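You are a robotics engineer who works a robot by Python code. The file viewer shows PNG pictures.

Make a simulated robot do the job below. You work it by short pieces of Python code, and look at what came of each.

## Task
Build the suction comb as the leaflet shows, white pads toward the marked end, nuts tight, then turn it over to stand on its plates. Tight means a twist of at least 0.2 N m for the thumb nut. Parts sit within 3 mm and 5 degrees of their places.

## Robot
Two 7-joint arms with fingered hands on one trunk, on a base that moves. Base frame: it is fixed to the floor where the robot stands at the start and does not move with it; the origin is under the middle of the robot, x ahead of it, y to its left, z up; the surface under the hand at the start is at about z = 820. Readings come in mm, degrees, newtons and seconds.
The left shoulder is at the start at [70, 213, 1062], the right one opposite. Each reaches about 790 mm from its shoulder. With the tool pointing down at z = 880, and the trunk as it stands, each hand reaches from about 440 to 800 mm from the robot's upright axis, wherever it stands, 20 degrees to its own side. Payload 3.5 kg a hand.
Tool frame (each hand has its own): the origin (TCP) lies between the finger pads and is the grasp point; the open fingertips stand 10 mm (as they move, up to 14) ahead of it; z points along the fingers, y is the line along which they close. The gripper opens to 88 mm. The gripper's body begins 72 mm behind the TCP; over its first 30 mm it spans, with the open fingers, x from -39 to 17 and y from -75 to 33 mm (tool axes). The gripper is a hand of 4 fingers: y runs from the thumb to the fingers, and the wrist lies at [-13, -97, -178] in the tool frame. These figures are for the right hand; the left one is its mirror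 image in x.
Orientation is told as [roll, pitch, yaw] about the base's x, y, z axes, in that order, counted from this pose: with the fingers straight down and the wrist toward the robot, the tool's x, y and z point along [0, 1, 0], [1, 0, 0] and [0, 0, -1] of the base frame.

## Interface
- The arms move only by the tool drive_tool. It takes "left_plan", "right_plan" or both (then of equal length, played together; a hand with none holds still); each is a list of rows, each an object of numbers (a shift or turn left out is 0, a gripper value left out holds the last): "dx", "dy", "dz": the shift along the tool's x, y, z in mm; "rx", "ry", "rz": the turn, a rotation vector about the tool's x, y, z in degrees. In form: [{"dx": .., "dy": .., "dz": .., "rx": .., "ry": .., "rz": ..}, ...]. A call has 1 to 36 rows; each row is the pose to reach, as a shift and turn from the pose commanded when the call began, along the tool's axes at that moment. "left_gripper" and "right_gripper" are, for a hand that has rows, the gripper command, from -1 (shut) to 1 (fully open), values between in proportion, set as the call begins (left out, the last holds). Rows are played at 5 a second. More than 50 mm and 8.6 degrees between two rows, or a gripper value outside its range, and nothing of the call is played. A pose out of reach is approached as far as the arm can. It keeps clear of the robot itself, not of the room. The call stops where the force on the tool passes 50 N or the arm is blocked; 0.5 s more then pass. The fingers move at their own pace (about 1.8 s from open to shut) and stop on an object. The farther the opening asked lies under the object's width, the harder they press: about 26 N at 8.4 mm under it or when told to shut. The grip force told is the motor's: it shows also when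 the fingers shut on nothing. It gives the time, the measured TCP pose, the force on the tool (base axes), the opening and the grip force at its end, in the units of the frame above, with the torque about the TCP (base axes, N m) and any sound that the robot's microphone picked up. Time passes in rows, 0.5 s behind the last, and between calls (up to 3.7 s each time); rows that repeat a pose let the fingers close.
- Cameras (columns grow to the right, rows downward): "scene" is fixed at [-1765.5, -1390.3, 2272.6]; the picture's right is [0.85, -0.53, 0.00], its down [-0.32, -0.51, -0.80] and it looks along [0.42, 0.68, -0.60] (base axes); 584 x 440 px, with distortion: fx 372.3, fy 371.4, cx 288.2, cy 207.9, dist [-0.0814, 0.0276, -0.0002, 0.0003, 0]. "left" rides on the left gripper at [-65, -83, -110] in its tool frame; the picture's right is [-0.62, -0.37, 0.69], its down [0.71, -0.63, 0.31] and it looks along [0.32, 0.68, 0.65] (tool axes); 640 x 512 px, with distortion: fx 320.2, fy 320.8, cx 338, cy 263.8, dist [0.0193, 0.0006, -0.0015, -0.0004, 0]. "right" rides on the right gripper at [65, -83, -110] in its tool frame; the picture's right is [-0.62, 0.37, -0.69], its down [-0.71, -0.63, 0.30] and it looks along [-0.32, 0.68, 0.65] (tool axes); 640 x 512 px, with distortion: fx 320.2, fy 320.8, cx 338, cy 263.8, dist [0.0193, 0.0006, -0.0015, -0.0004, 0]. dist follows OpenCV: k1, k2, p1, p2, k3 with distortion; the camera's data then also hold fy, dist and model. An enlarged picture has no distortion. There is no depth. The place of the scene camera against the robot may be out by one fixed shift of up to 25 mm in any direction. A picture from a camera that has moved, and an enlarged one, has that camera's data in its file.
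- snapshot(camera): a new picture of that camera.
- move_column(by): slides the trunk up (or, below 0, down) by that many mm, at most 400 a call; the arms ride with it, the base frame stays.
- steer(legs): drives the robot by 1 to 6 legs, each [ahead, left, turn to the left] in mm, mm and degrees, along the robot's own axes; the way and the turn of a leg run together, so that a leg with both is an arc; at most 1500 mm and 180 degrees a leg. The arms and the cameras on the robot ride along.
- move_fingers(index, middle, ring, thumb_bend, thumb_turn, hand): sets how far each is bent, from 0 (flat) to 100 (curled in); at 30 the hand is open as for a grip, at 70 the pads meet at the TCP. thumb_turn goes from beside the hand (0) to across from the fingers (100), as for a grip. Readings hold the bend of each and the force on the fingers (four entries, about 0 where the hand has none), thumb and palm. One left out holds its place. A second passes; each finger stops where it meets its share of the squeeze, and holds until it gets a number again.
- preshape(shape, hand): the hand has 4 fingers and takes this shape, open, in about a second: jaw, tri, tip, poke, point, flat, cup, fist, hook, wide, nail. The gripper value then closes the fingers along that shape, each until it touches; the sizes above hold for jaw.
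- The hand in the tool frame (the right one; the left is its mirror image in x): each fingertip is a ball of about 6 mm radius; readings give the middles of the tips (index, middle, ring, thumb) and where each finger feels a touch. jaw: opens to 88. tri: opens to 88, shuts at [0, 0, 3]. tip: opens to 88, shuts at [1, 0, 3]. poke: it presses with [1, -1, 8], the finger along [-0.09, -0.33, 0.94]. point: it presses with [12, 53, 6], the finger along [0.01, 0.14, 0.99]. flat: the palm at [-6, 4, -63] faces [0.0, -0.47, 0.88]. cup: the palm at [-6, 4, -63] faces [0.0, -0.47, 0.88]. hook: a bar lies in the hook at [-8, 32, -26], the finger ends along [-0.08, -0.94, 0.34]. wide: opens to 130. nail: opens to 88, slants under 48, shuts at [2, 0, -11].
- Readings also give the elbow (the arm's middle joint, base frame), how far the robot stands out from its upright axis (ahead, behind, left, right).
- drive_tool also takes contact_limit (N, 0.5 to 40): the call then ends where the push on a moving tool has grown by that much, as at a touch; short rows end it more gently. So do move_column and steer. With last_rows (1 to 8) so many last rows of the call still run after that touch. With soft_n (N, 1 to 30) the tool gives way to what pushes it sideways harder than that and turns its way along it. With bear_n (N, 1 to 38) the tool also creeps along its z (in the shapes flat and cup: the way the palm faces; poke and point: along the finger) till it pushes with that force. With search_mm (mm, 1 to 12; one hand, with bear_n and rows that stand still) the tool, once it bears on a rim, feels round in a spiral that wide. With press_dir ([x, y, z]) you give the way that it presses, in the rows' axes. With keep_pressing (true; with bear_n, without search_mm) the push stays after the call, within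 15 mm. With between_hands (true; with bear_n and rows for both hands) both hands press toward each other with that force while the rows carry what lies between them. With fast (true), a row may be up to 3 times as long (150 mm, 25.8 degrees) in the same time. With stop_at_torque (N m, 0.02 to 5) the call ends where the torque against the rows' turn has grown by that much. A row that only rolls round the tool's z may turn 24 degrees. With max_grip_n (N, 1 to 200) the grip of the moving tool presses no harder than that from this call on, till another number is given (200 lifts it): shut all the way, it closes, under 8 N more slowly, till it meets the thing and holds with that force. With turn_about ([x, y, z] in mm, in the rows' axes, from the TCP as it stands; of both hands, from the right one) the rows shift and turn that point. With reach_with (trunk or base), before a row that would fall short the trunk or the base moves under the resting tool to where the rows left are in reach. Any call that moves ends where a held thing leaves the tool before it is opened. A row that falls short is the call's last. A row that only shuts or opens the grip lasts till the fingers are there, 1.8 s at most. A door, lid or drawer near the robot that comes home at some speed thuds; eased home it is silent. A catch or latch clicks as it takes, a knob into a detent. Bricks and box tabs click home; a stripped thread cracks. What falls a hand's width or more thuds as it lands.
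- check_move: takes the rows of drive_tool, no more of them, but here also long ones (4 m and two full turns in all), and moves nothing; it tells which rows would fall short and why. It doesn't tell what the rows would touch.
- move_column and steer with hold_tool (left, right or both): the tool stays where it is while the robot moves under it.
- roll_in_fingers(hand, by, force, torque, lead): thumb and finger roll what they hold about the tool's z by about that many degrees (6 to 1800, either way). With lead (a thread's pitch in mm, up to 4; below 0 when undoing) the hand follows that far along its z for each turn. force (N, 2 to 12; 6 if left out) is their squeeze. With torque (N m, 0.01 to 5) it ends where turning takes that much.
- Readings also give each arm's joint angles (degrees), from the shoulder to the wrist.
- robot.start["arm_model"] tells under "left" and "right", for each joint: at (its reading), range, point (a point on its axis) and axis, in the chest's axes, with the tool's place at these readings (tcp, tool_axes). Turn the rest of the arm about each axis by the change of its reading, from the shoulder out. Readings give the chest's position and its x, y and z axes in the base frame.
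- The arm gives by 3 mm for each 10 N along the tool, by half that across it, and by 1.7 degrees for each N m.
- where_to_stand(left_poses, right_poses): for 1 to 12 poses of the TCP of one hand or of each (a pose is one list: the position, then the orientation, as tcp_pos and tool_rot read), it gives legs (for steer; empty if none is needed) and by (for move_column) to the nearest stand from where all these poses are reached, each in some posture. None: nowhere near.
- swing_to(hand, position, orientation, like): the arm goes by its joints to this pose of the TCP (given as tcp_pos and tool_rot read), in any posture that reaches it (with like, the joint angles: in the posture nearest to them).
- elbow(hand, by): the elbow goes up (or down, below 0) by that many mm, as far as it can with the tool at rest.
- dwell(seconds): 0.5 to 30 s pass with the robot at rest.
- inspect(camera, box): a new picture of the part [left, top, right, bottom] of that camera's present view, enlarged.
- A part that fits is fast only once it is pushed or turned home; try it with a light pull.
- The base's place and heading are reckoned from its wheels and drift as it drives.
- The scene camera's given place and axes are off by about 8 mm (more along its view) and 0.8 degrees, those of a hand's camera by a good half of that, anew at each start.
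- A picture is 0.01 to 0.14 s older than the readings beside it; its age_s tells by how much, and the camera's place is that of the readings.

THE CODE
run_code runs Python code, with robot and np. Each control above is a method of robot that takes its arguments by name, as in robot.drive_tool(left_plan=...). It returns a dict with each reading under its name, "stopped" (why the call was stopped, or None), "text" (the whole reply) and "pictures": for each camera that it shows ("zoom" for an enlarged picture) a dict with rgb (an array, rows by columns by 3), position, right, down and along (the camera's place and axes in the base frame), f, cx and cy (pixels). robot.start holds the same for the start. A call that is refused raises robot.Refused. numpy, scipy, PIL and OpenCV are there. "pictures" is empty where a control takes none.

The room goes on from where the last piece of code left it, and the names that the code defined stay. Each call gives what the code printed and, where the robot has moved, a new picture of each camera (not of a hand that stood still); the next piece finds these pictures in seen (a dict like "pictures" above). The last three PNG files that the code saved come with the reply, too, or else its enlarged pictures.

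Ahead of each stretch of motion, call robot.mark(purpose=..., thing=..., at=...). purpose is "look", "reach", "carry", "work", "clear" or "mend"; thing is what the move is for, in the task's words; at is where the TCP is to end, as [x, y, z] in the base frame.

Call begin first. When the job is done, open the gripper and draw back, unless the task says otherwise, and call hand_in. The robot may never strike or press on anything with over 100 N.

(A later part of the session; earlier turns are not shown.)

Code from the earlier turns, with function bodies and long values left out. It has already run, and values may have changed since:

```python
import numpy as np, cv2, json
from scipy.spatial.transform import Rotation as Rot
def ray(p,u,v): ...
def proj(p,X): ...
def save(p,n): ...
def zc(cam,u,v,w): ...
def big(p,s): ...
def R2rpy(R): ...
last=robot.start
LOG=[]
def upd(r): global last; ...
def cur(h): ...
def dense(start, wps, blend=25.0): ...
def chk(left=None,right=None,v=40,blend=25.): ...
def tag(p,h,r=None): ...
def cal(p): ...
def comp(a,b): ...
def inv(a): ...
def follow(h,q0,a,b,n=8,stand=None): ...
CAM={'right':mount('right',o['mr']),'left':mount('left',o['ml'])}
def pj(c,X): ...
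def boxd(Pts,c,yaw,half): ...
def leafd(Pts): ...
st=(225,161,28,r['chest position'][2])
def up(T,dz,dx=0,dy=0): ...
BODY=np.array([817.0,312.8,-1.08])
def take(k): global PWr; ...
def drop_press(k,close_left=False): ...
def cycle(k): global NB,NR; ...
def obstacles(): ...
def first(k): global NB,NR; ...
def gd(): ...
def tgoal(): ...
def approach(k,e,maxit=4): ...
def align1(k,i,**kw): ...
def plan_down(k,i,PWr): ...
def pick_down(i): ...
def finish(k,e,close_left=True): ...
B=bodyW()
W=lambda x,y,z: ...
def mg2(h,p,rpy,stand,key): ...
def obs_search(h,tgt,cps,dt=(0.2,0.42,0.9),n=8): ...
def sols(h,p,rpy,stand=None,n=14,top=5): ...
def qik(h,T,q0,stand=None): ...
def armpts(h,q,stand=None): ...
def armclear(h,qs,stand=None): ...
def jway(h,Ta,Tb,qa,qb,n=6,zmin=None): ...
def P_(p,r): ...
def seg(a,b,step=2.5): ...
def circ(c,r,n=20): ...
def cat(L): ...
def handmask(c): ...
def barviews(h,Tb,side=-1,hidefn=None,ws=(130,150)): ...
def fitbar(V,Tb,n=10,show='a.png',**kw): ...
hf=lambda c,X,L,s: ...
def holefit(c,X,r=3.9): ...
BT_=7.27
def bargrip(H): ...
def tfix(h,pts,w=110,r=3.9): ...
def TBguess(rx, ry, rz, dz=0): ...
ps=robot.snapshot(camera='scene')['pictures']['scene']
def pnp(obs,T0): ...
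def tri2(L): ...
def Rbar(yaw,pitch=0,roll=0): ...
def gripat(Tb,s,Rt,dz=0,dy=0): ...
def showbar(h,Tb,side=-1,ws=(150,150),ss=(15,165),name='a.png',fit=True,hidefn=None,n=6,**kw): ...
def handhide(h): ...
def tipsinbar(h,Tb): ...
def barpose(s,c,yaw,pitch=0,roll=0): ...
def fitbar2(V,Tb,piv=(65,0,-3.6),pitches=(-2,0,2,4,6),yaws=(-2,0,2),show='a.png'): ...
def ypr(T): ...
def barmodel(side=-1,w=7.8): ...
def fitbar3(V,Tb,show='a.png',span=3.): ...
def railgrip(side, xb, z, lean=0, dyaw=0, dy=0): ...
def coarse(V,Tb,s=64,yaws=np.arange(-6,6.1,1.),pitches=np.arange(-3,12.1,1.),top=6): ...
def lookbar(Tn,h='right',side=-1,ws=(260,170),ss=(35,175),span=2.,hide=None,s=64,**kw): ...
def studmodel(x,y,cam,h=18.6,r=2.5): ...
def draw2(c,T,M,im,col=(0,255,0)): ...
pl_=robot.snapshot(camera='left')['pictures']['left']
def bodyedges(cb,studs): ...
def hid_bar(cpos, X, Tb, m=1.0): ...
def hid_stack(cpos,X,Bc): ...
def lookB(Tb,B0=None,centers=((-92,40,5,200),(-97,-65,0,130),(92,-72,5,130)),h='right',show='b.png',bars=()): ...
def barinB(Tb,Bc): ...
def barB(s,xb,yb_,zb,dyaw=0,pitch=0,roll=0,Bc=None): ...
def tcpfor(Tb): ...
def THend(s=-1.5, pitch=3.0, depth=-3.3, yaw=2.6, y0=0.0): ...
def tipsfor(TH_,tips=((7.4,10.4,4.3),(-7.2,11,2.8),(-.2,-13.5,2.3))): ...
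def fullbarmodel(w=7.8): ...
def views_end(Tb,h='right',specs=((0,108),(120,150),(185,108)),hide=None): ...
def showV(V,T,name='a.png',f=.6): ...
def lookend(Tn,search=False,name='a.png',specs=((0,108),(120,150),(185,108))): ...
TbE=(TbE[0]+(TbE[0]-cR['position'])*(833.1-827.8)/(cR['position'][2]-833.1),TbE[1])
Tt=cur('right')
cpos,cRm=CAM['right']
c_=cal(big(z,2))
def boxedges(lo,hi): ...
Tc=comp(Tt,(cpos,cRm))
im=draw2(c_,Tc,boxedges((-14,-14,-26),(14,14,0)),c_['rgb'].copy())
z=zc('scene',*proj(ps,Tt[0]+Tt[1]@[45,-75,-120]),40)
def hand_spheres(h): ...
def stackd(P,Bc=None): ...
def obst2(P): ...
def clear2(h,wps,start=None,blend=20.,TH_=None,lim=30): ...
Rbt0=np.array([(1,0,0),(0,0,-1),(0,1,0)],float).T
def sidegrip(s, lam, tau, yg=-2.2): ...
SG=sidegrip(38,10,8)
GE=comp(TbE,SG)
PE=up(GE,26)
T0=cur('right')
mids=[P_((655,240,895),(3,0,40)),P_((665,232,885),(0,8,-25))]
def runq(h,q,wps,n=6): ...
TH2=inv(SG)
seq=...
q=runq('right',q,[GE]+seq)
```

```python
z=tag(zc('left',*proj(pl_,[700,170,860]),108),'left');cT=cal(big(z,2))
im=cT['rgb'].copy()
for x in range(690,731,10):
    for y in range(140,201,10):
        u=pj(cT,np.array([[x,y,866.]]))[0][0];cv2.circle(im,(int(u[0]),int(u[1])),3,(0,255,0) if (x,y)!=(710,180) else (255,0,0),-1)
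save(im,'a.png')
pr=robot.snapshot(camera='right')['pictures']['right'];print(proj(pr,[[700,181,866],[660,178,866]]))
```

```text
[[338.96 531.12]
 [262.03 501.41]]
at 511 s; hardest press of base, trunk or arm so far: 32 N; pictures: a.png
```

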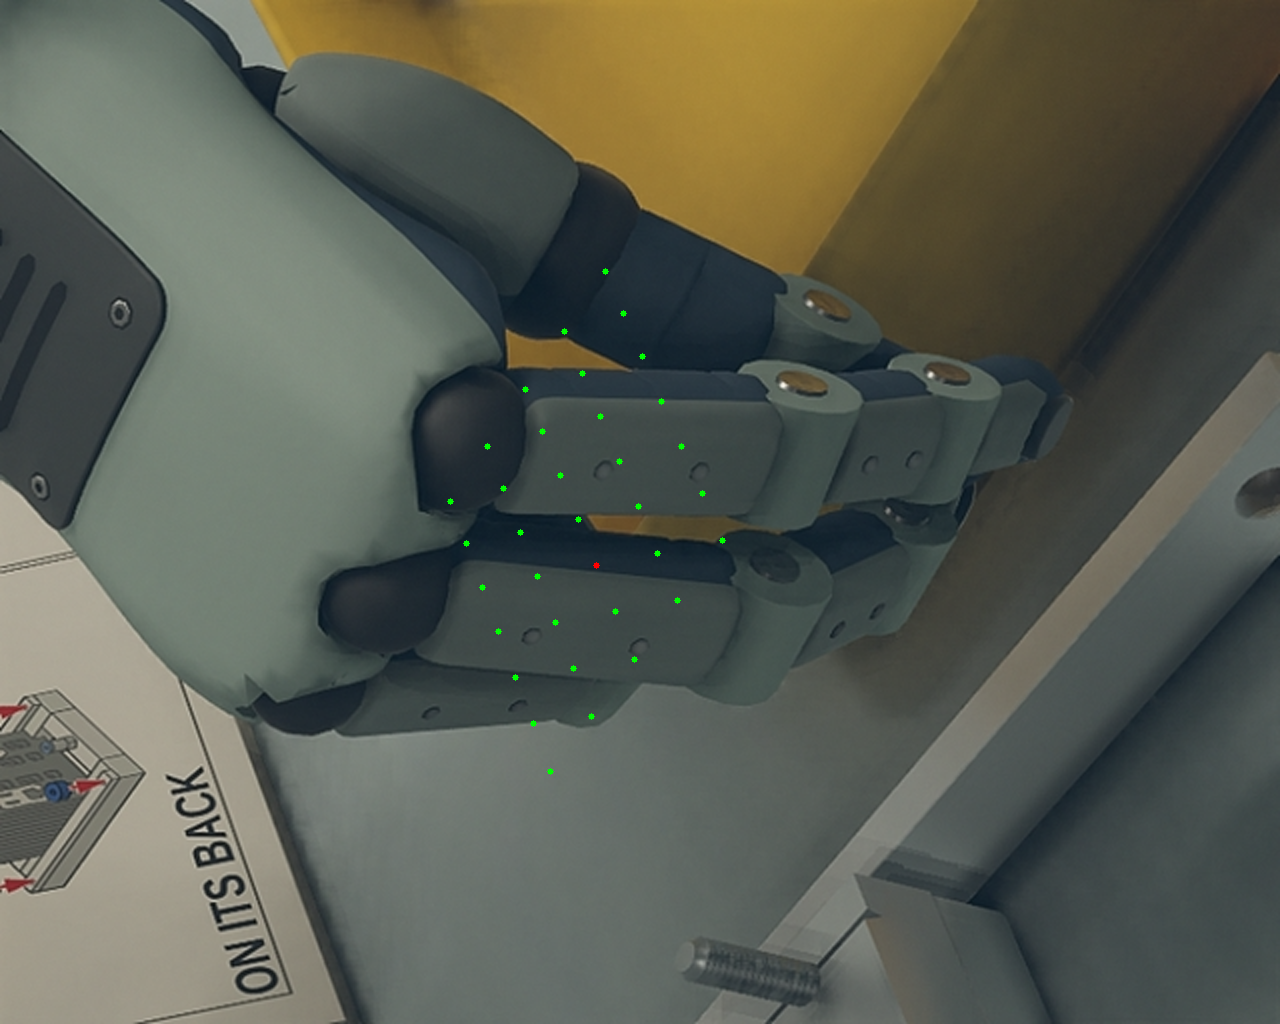

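```python
pL=cal(tag(pl_,'left'));s_=8;u0,v0=400,100
im=cv2.resize(pl_['rgb'][v0:v0+110,u0:u0+120],None,fx=s_,fy=s_,interpolation=cv2.INTER_CUBIC)
for x in range(690,731,10):
    for y in list(range(140,201,10))+[100,60,20,-20]:
        u=(proj(pL,[x,y,866.])-[u0,v0]+.5)*s_-.5;cv2.circle(im,(int(u[0]),int(u[1])),3,(0,255,0) if (x,y)!=(710,180) else (255,0,0),-1)
save(im,'a.png')
Sp,Sr=hand_spheres('right');Tt=cur('right');uv,C=pj(cT,Tt[0]+Sp@Tt[1].T);im=cT['rgb'].copy()
for u,c_,r_ in zip(uv,C,Sr): cv2.circle(im,(int(u[0]),int(u[1])),int(r_*cT['f']/c_[2]),(0,255,0),1)
save(im,'b.png')
```

```text
at 511 s; hardest press of base, trunk or arm so far: 32 N; pictures: a.png, b.png
```

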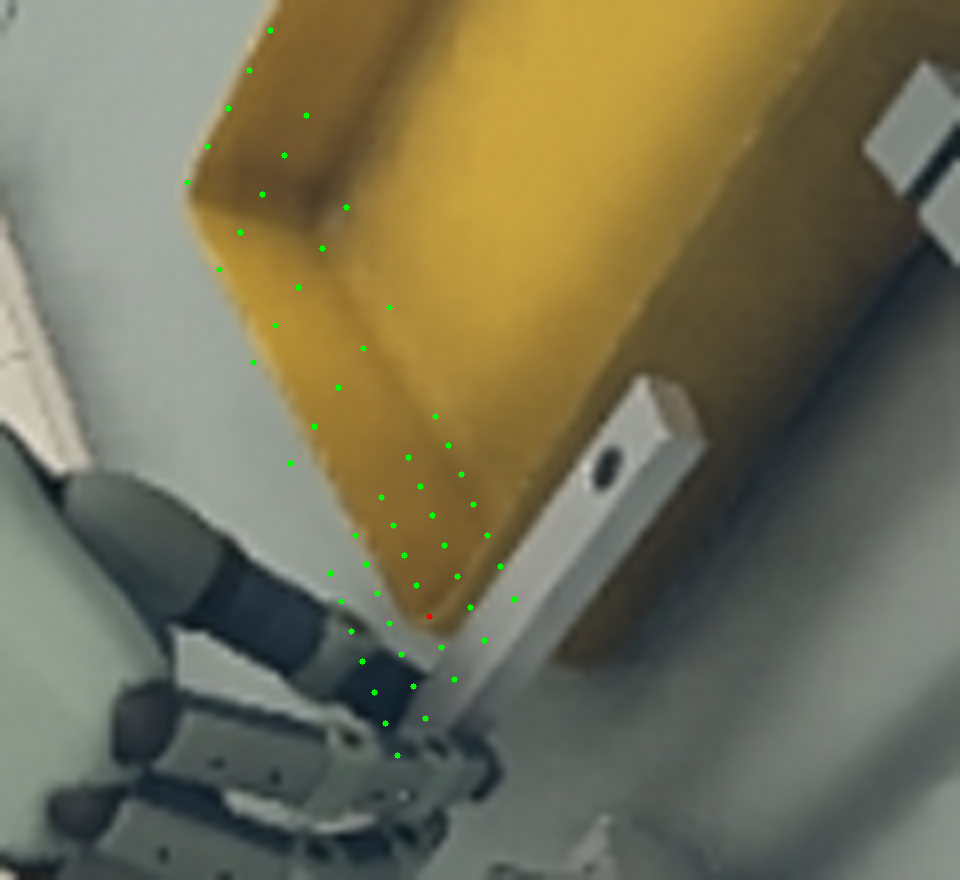

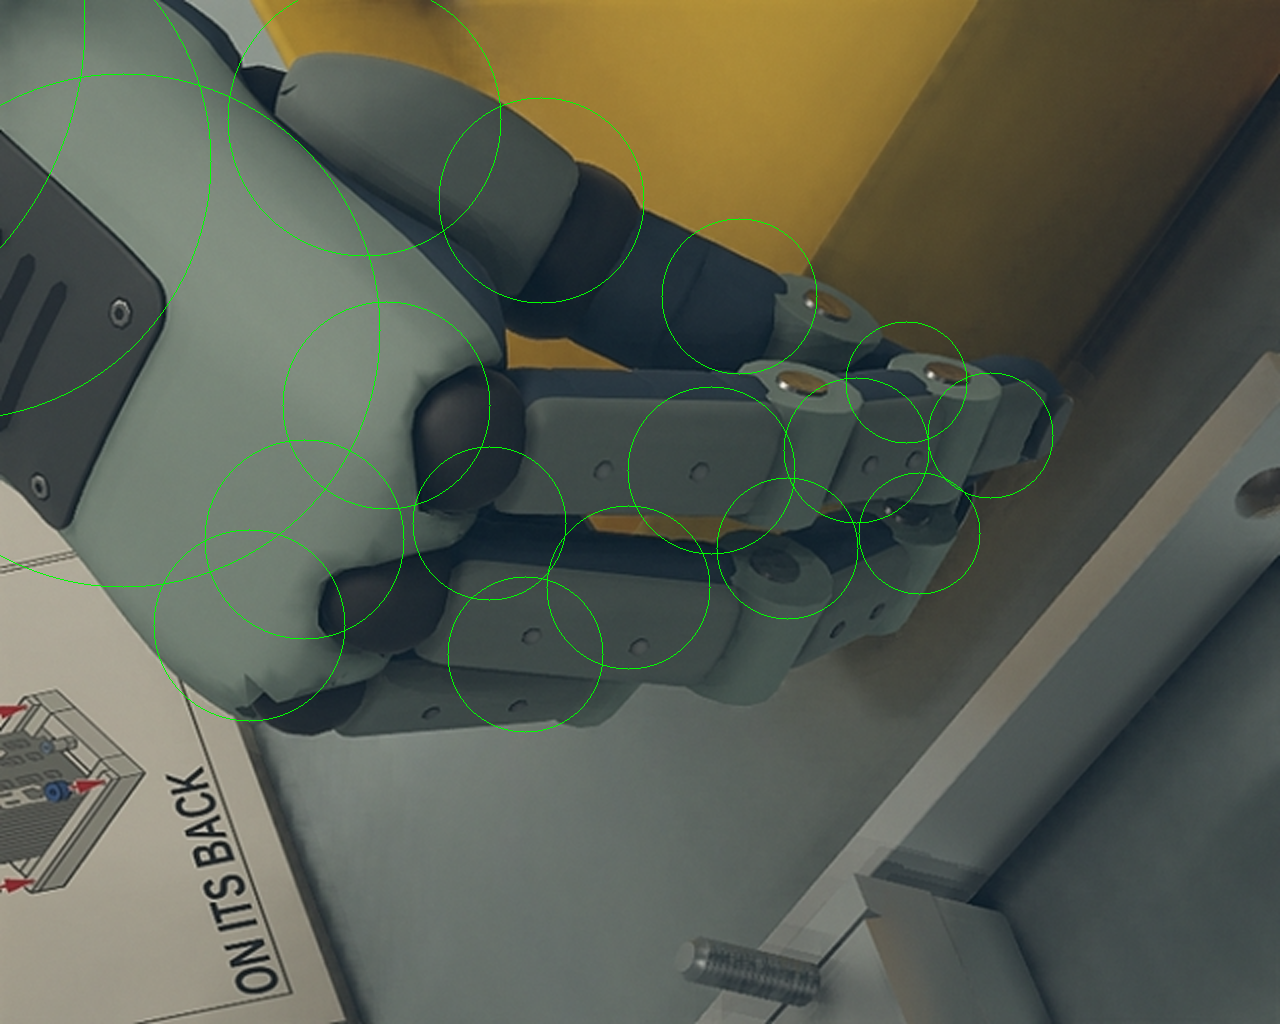

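```python
def onplane_tool(c,Tt,u,v,ax,val):
    o=Tt[1].T@(c['position']-Tt[0]);d=Tt[1].T@ray(c,u,v);t=(val-o[ax])/d[ax];return (o+t*d).round(1),round(t/c['f']*100,1)
print('view dir in tool',(Tt[1].T@ray(cT,600,500)).round(2))
for nm,u,v,xs in [('iPIPcap',800,384,(13,15)),('iDIPcap',948,374,(13,15)),('iMCP',470,440,(5,7,9)),('itip',1012,415,(7,8.4)),('mPIPcap',775,566,(-3,-1)),('mMCP',385,600,(-12,-9)),('rMCP',312,680,(-28,-24)),('tIPcap',828,305,(7,9))]:
    print(nm,[onplane_tool(cT,Tt,u,v,0,x) for x in xs])
print(last['right_fingertips'])
```

```text
view dir in tool [-0.54 -0.7   0.46]
iPIPcap [(array([ 13. ,  12.4, -24.8]), np.float64(12.1)), (array([ 15. ,  15.2, -26.7]), np.float64(12.0))]
iDIPcap [(array([13. ,  6.8, -5.5]), np.float64(12.4)), (array([15. ,  9.6, -7.6]), np.float64(12.3))]
iMCP [(array([  5. ,  19.3, -60.4]), np.float64(11.6)), (array([  7. ,  21.9, -62. ]), np.float64(11.5)), (array([  9. ,  24.5, -63.6]), np.float64(11.4))]
itip [(array([7. , 3.8, 6.9]), np.float64(12.7)), (array([8.4, 5.7, 5.4]), np.float64(12.6))]
mPIPcap [(array([ -3. ,  22.3, -21.1]), np.float64(12.1)), (array([ -1. ,  24.8, -22.9]), np.float64(12.0))]
mMCP [(array([-12. ,  25.8, -63.4]), np.float64(11.7)), (array([ -9. ,  29.5, -65.6]), np.float64(11.6))]
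rMCP [(array([-28. ,  21.6, -63.8]), np.float64(12.0)), (array([-24. ,  26.2, -66.5]), np.float64(11.8))]
tIPcap [(array([  7. , -10.8, -11.5]), np.float64(12.7)), (array([  9. ,  -7.9, -13.5]), np.float64(12.6))]
[[8.4, 4.0, 3.0], [-7.4, 0.4, 2.0], [-20.1, -4.9, -55.0], [1.2, -0.5, 1.8]]
at 511 s; hardest press of base, trunk or arm so far: 32 N; pictures: none, as the robot has not moved
```

```python
def hand_spheres(h):
    s=1 if h=='right' else -1
    S=[((7*s,8,3),7),((-7*s,8,3),7),((0,-9,2),7),((7*s,14,-9),8),((-7*s,17,-7),8),((7*s,20,-28),9),((-9*s,26,-25),9),((7*s,21,-45),8),((-10*s,26,-45),8),((6*s,20,-62),10),((-11*s,24,-64),10),((-29*s,21,-65),10),((-27*s,12,-40),9),((-23*s,-6,-40),8),((-27*s,2,-82),12),
       ((0,-19,-12),9),((0,-32,-38),12),((0,-42,-58),16),((-11*s,-12,-88),27),((-11*s,-38,-105),28),((-11*s,-58,-128),40),((-13*s,-97,-178),50),((72*s,-93,-120),17),((50*s,-82,-125),7),((35*s,-75,-128),7)]
    return np.array([x[0] for x in S],float),np.array([x[1] for x in S],float)
_obs_old=obstacles
def obstacles():
    return [(('tray',(611.5,72,843),5,(114,103,23)) if o[0]=='tray' else o) for o in _obs_old()]
SG1=sidegrip(46,15,1,-2.2);GE=comp(TbE,SG1);PE=up(GE,24)
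TbF=(TbE[0]+TbE[1]@[-26,0,-3],TbE[1])
SG=sidegrip(46,4,3,-2.0);GF=comp(TbF,SG)
for S_ in (SG1,SG): print([(S_[0]+S_[1]@t).round(1).tolist() for t in ((7.3,7.3,4),(-7.2,7.3,2.8),(0,-9,2.6))])
mids=[P_((655,240,893),(3,0,40)),P_((668,232,880),(0,10,-25))]
q=runq('right',np.array(last['right_joint angles']),[cur('right')]+mids+[PE,GE,comp(TbF,SG1),GF])
print(clear2('right',mids+[PE,GE]));print(clear2('right',[comp(TbF,SG1),GF],start=GE,blend=2))
TH2=inv(SG)
seq=[comp(up(TbF,60),SG),comp(barB(46,-135,-97,62,0,0,-45),SG),comp(barB(46,-75,-92,62,0,0,0),SG),comp(barB(0,-91.9,-82,45,0,0,0),SG),comp(barB(0,-91.9,-72.9,26,0,0,0),SG),comp(barB(0,-91.9,-71.9,12,0,0,0),SG)]
q=runq('right',q,[GF]+seq)
print(clear2('right',seq,start=GF,TH_=TH2,blend=8))
chk(right=mids+[PE,GE],v=30)
```

```text
[[53.2, -3.4, -11.7], [38.9, -0.8, -11.7], [45.9, -2.5, 4.6]]
[[53.3, -2.0, -11.8], [38.8, -2.2, -11.7], [46.0, -2.1, 4.6]]
   [655. 240. 893.] [ 3.  0. 40.] [107  27  30 125  18  46 -28] 53 19 0.0
   [668. 232. 880.] [  0.  10. -25.] [106   1  36 108  58  11  65] 94 20 0.0
   [694. 225. 857.] [ 15.  -1. -91.] [ 94 -17  27  75  70 -26 117] 53 6 0.0
   [694. 225. 833.] [ 15.  -1. -91.] [ 89 -17  25  69  70 -25 115] 5 6 0.0
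   [668. 222. 833.] [ 15.  -1. -91.] [ 90 -17  29  75  71 -23 120] 6 6 0.0
   [669. 222. 833.] [  4.  -3. -90.] [ 90 -18  24  69  67 -36 108] 13 5 0.0
{('hand', 'tray'): (np.float64(9.2), 0.99, 6), ('hand', 'body'): (np.float64(9.5), 1.0, 2), ('hand', 'table'): (np.float64(1.4), 1.0, 1), ('hand', 'stack'): (np.float64(11.7), 1.0, 22)}
{('hand', 'tray'): (np.float64(8.6), 0.32, 6), ('hand', 'table'): (np.float64(1.4), 0.0, 1), ('hand', 'body'): (np.float64(9.5), 0.0, 2), ('hand', 'stack'): (np.float64(11.7), 0.0, 22), ('hand', 'rackbase'): (np.float64(27.0), 0.32, 11)}
   [669. 222. 893.] [  4.  -3. -90.] [102 -16  27  80  67 -38 111] 12 5 0.0
   [680. 217. 912.] [  4.  42. -91.] [110  31  39 117  44   5 109] 48 15 0.0
   [740. 217. 909.] [ -0.  87. -95.] [ 86  62  45 103  -4  -7  68] 54 27 0.0
   [769. 227. 892.] [ -0.  87. -95.] [ 82  57  47  94  -5 -12  71] 10 42 0.0
   [769. 236. 873.] [ -0.  87. -95.] [ 78  54  49  90  -7 -12  71] 4 51 0.0
   [769. 237. 859.] [ -0.  87. -95.] [ 75  52  50  87  -9 -12  71] 3 55 0.0
{('hand', 'tray'): (np.float64(4.7), 0.99, 14), ('hand', 'table'): (np.float64(2.9), 0.0, 1), ('hand', 'stack'): (np.float64(4.5), 1.0, 1), ('bar', 'table'): (np.float64(-0.0), 0.0, 3), ('bar', 'rackbase'): (np.float64(15.9), 0.0, 1), ('bar', 'body'): (np.float64(6.8), 0.0, 86), ('bar', 'stack'): (np.float64(1.6), 1.0, 22), ('hand', 'body'): (np.float64(-3.6), 1.0, 4)}
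rows 36
every row is in reach
right fingertips at the last pose, as now bent (base frame): [[703.0, 221.0, 831.0], [687.0, 224.0, 827.0], [660.0, 230.0, 879.0], [696.0, 225.0, 831.0]]
at 511 s; hardest press of base, trunk or arm so far: 32 N; pictures: scene
```

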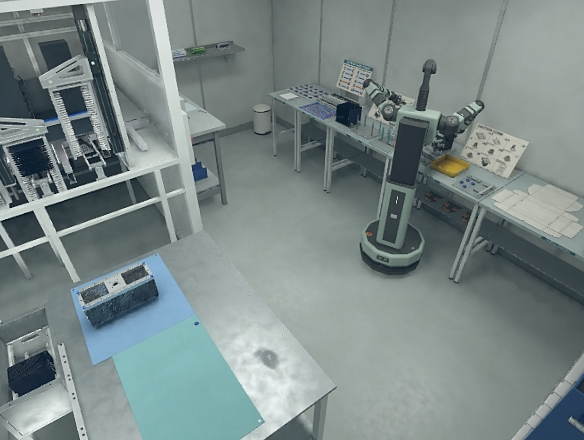

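```python
D=[]
for L in LOG:
    if 490.5<L['time_s']<503 and 'right_touch' in L:
        t=np.array([L['right_touch'][j] for j in (0,1,3)]);c=np.array([L['right_fingertips'][j] for j in (0,1,3)]);D.append(t-c);print(L['time_s'],(t-c).round(1).tolist())
print(np.mean(D,0).round(2))
for nm,u,v,xs in [('mDIPcap',905,512,(-2,0)),('mPIPcap',775,566,(-3,-1)),('iDIPcap',948,374,(14,15.5))]:
    print(nm,[onplane_tool(cT,Tt,u,v,0,x) for x in xs])
z=tag(zc('right',370,300,160),'right');cO=cal(big(z,2));save(cO,'a.png')
z=zc('scene',*proj(ps,cur('right')[0]+[0,0,30]),22);save(big(z,2),'b.png')
z=zc('scene',*proj(ps,cur('left')[0]+[0,0,30]),30);save(big(z,2),'c.png')
```

```text
491.0 [[0.0, -3.1, 0.0], [0.0, -3.9, 0.5], [0.1, 3.5, 1.0]]
492.0 [[0.8, -4.5, -0.8], [0.1, -4.5, 0.6], [-0.1, 4.9, 0.5]]
493.1 [[0.9, -3.7, 0.5], [0.5, -3.8, 0.8], [-0.1, 4.2, 0.9]]
494.6 [[1.0, -4.5, -0.1], [1.1, -4.9, 0.1], [0.1, 4.4, 1.2]]
499.9 [[0.7, -5.1, 0.0], [0.6, -4.3, -0.4], [-0.2, 4.0, 0.3]]
501.4 [[0.3, -4.7, -0.1], [-0.2, -3.6, 0.8], [0.5, 4.3, -0.1]]
502.7 [[1.0, -3.7, 0.0], [0.6, -3.8, 0.3], [0.0, 2.8, 0.8]]
[[ 0.67 -4.19 -0.07]
 [ 0.39 -4.11  0.39]
 [ 0.04  4.01  0.66]]
mDIPcap [(array([-2. , 11.3, -2.8]), np.float64(12.6)), (array([ 0. , 13.9, -4.8]), np.float64(12.5))]
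mPIPcap [(array([ -3. ,  22.3, -21.1]), np.float64(12.1)), (array([ -1. ,  24.8, -22.9]), np.float64(12.0))]
iDIPcap [(array([14. ,  8.2, -6.6]), np.float64(12.4)), (array([15.5, 10.3, -8.2]), np.float64(12.3))]
at 511 s; hardest press of base, trunk or arm so far: 32 N; pictures: a.png, b.png, c.png
```

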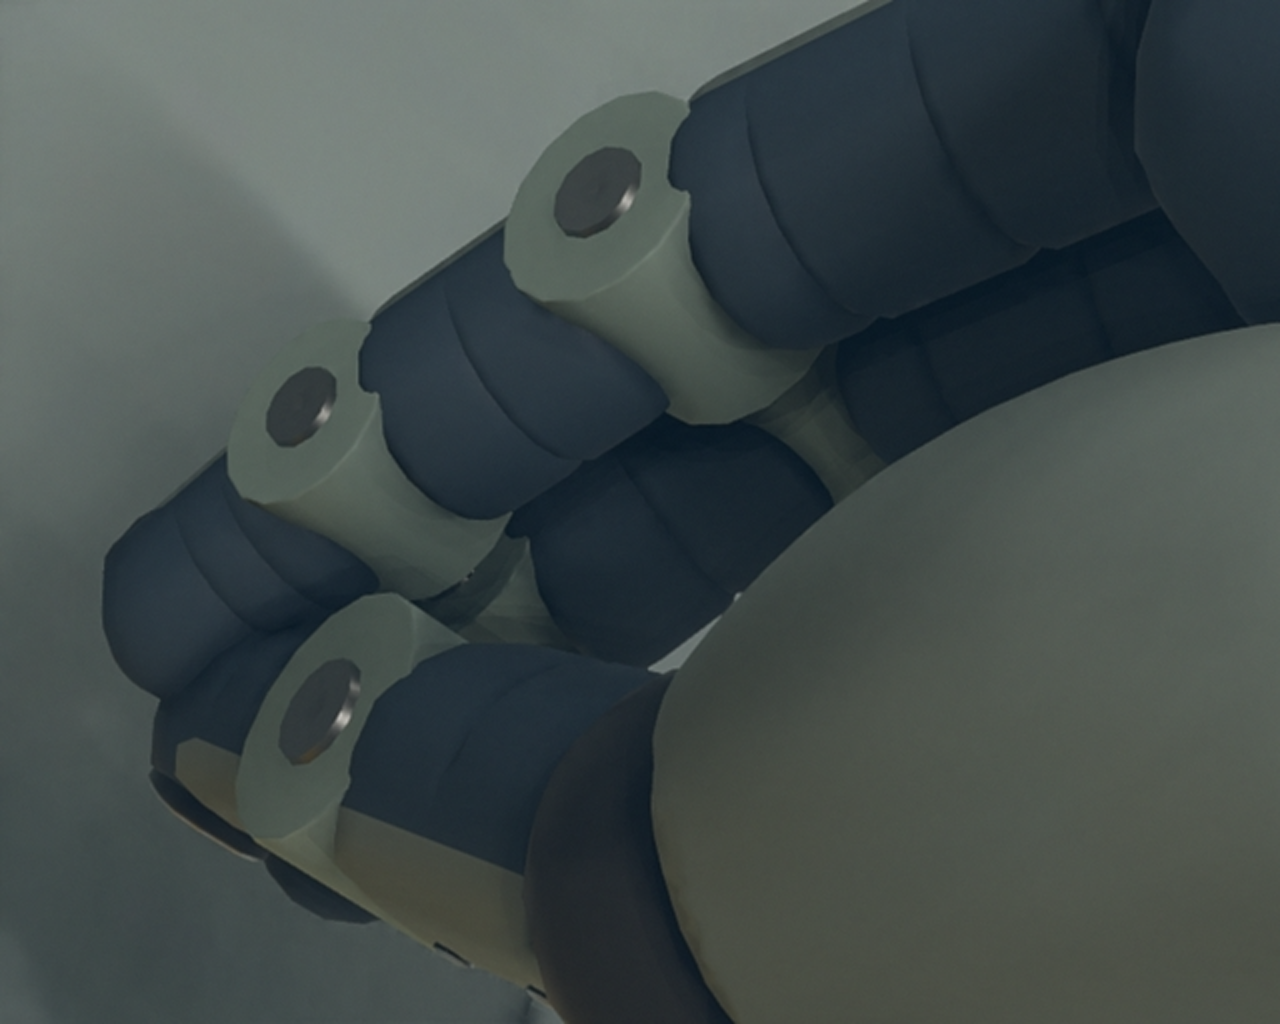

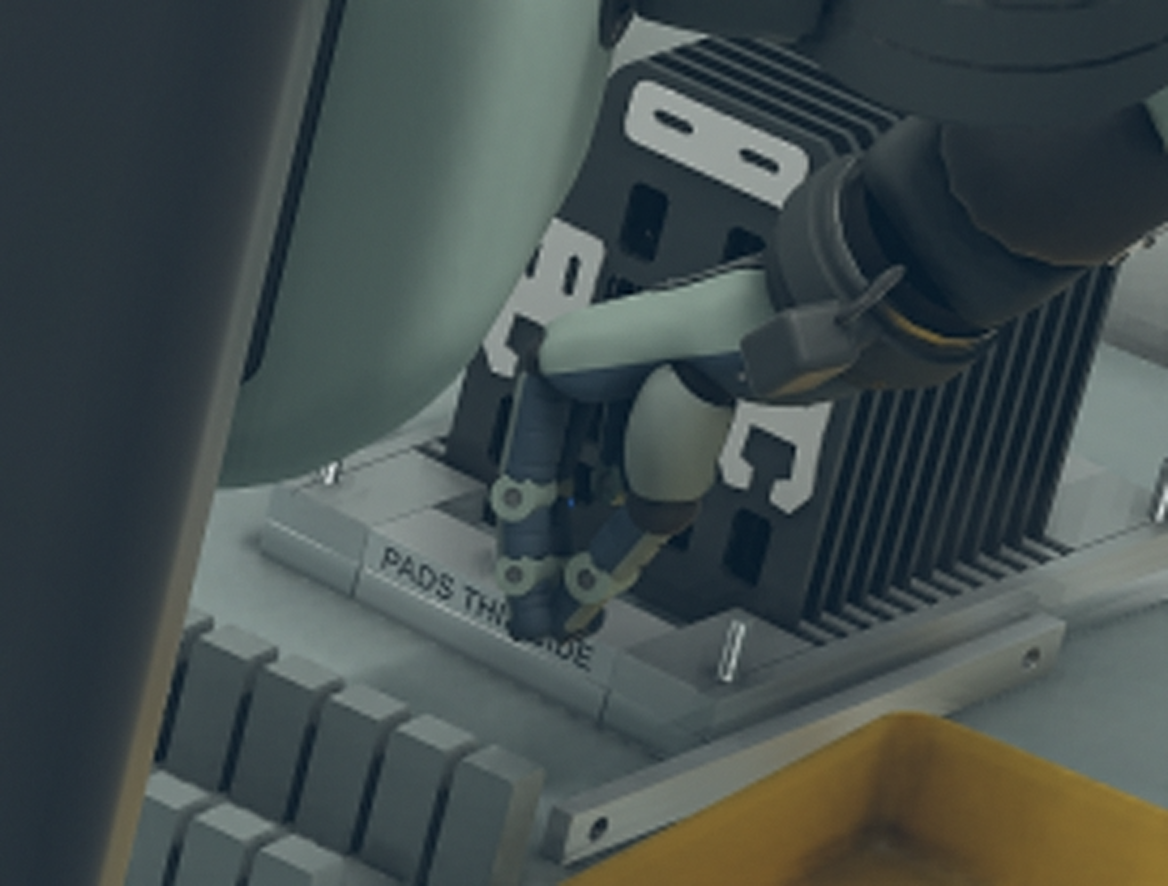

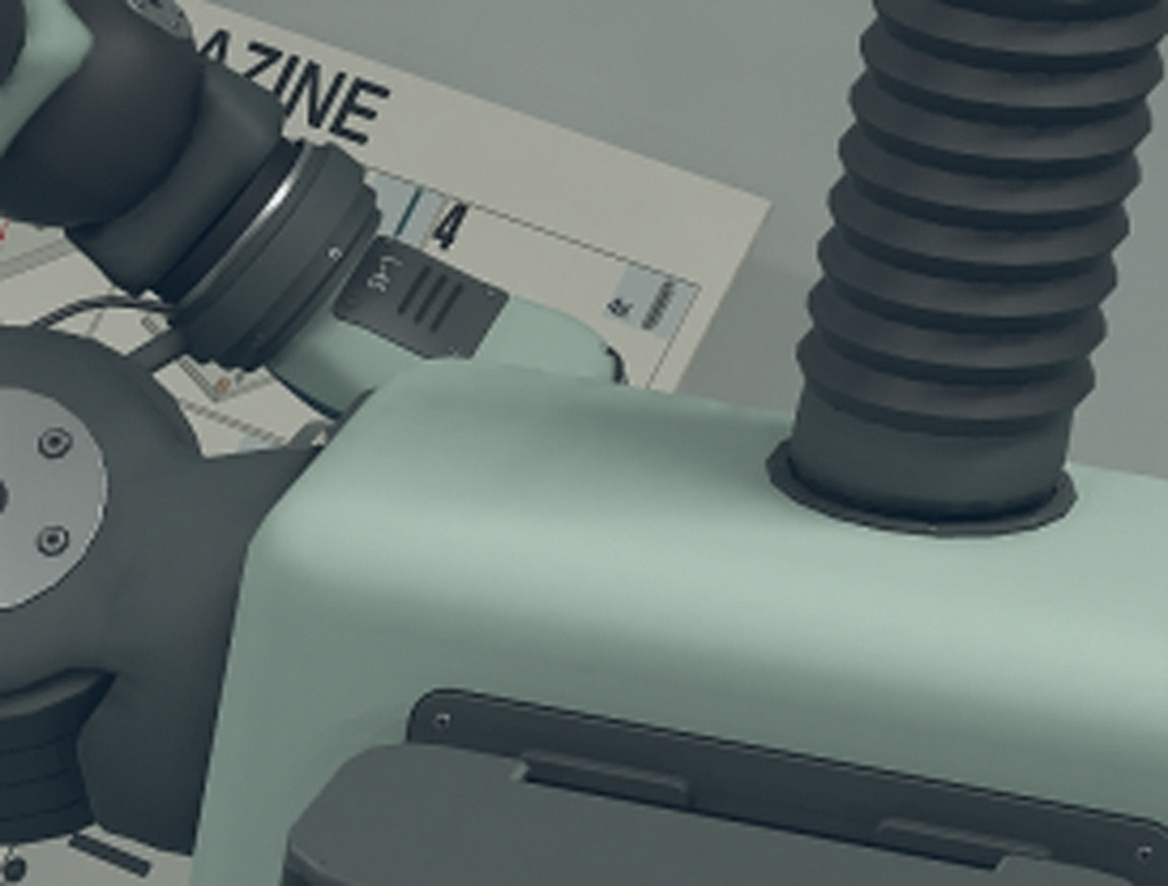

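```python
robot.mark(purpose='mend',thing='bar',at=GE[0].tolist())
r=upd(robot.move_fingers(hand='right',index=65,middle=100,ring=65,thumb_bend=56,thumb_turn=100))
print(r['right_bend'],r['right_fingertips'],r['right_opening'],r['right_finger_force'],r['right_finger forces'],r['right_shape'])
z=tag(zc('left',*proj(pl_,cur('right')[0]+[5,0,25]),108),'left');cT=cal(big(z,2));save(cT,'a.png')
z=tag(zc('right',380,310,200),'right');cO=cal(big(z,2));save(cO,'b.png')
z=zc('scene',*proj(ps,cur('right')[0]+[0,0,30]),22);save(big(z,2),'c.png')
```

```text
[65.0, 80.0, 94.0, 60.0, 100.0] [[5.0, 10.3, 3.9], [-7.9, -14.6, -10.0], [-22.3, -4.3, -45.5], [0.2, -22.9, 3.2]] 18.0 0.0 [0.1, 0.0, 0.1, 0.1, 0.0, 0.0] fingers
at 512 s; hardest press of base, trunk or arm so far: 32 N; pictures: scene, right, a.png, b.png, c.png
```

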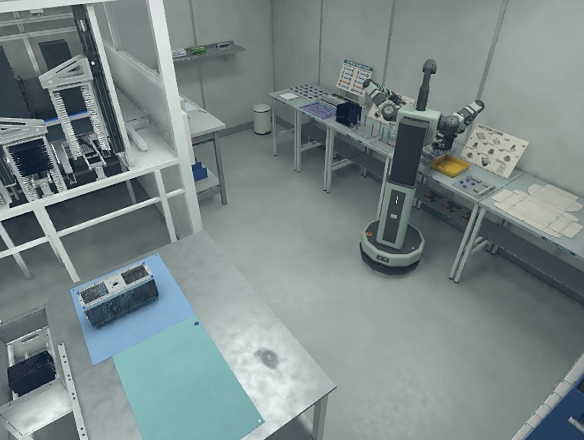

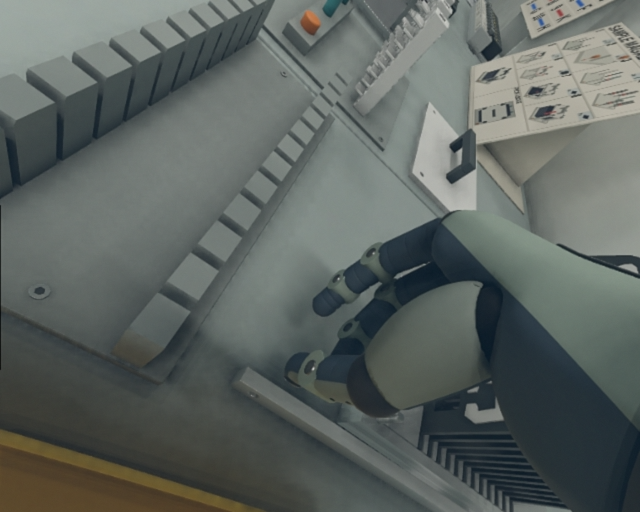

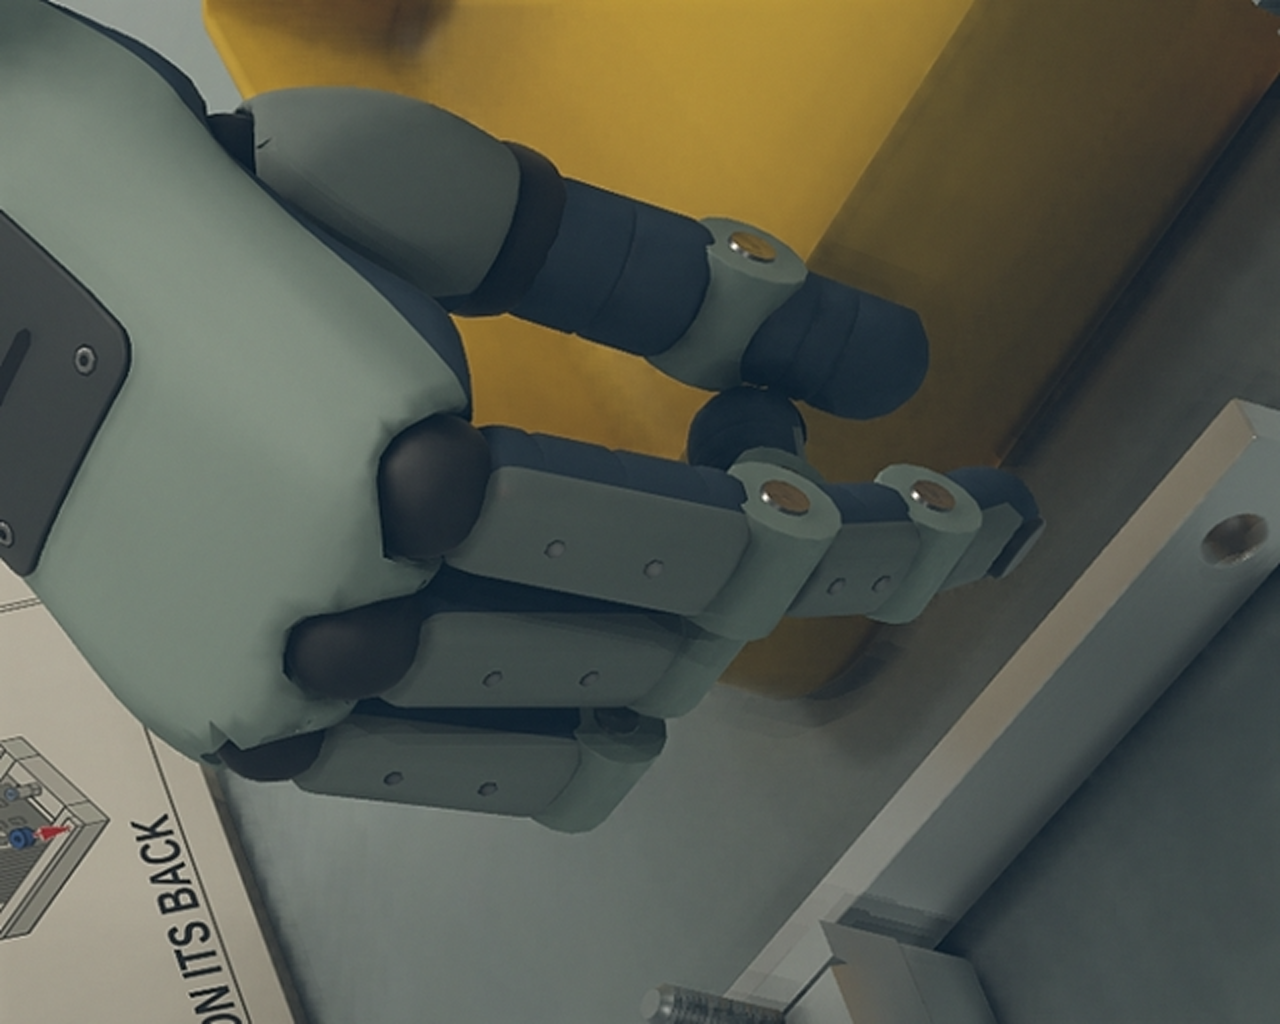

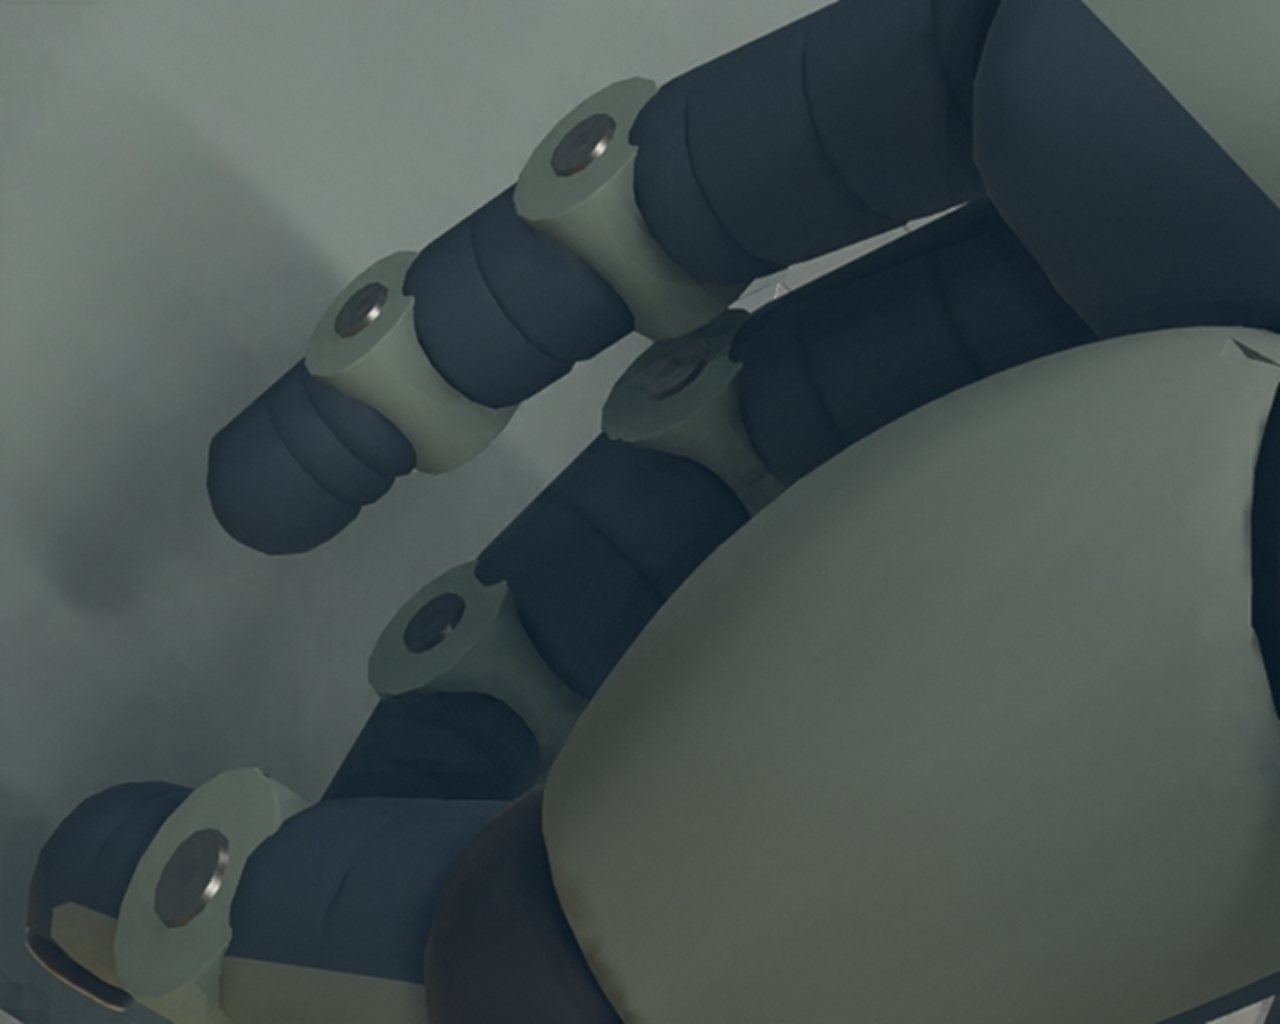

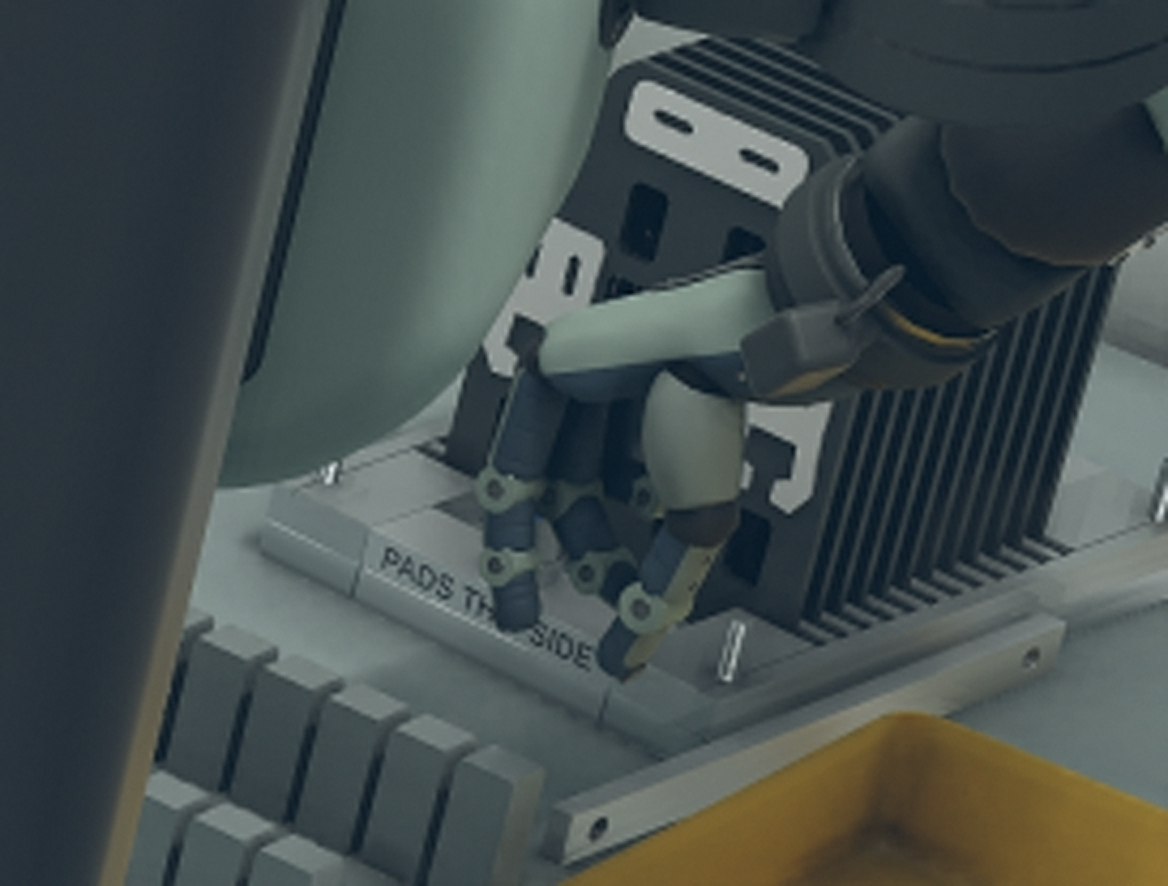

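```python
def fs(h='right'): print('  t',last['time_s'],last[h+'_bend'],last[h+'_fingertips'],last[h+'_opening'],last[h+'_finger_force'],last[h+'_finger forces'])
r=upd(robot.move_fingers(hand='right',index=65,middle=100,ring=65,thumb_bend=42,thumb_turn=100));fs()
```

```text
t 513.8 [65.0, 85.0, 84.0, 43.0, 99.0] [[4.7, 11.4, 2.3], [-8.2, -18.6, -20.1], [-21.5, -0.9, -31.2], [0.0, -38.2, 3.1]] 34.1 0.0 [0.0, 0.0, 0.0, 0.0, 0.0, 0.0]
at 514 s; hardest press of base, trunk or arm so far: 32 N; pictures: scene, right
```

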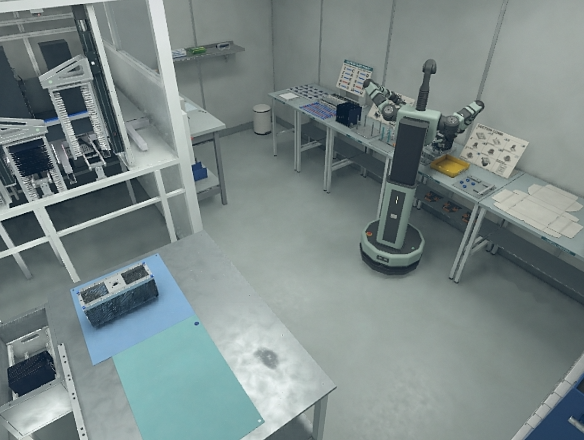

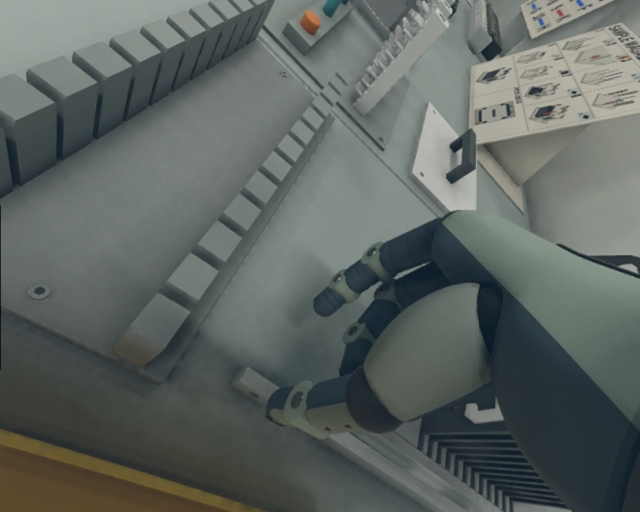

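```python
upd(robot.dwell(seconds=1.5));fs()
```

```text
t 515.3 [65.0, 89.0, 79.0, 43.0, 99.0] [[4.7, 11.4, 2.3], [-8.0, -16.7, -29.9], [-22.5, -1.6, -21.2], [0.0, -38.2, 3.1]] 34.1 0.2 [0.0, 0.1, 0.0, 0.0, 0.0, 0.0]
at 515 s; hardest press of base, trunk or arm so far: 32 N; pictures: scene
```

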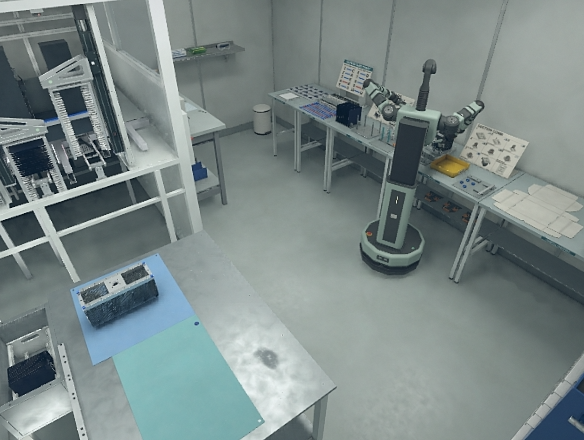

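```python
upd(robot.dwell(seconds=3));fs()
z=tag(zc('left',*proj(pl_,cur('right')[0]+[5,0,25]),108),'left');cT=cal(big(z,2));save(cT,'a.png')
z=zc('scene',*proj(ps,cur('right')[0]+[0,0,30]),22);save(big(z,2),'c.png')
```

```text
t 518.3 [65.0, 99.0, 70.0, 43.0, 99.0] [[4.7, 11.4, 2.3], [-7.9, -8.5, -45.4], [-23.2, 8.4, -3.1], [0.0, -38.2, 3.1]] 34.1 0.0 [0.0, 0.0, 0.1, 0.0, 0.0, 0.1]
at 518 s; hardest press of base, trunk or arm so far: 32 N; pictures: scene, a.png, c.png
```

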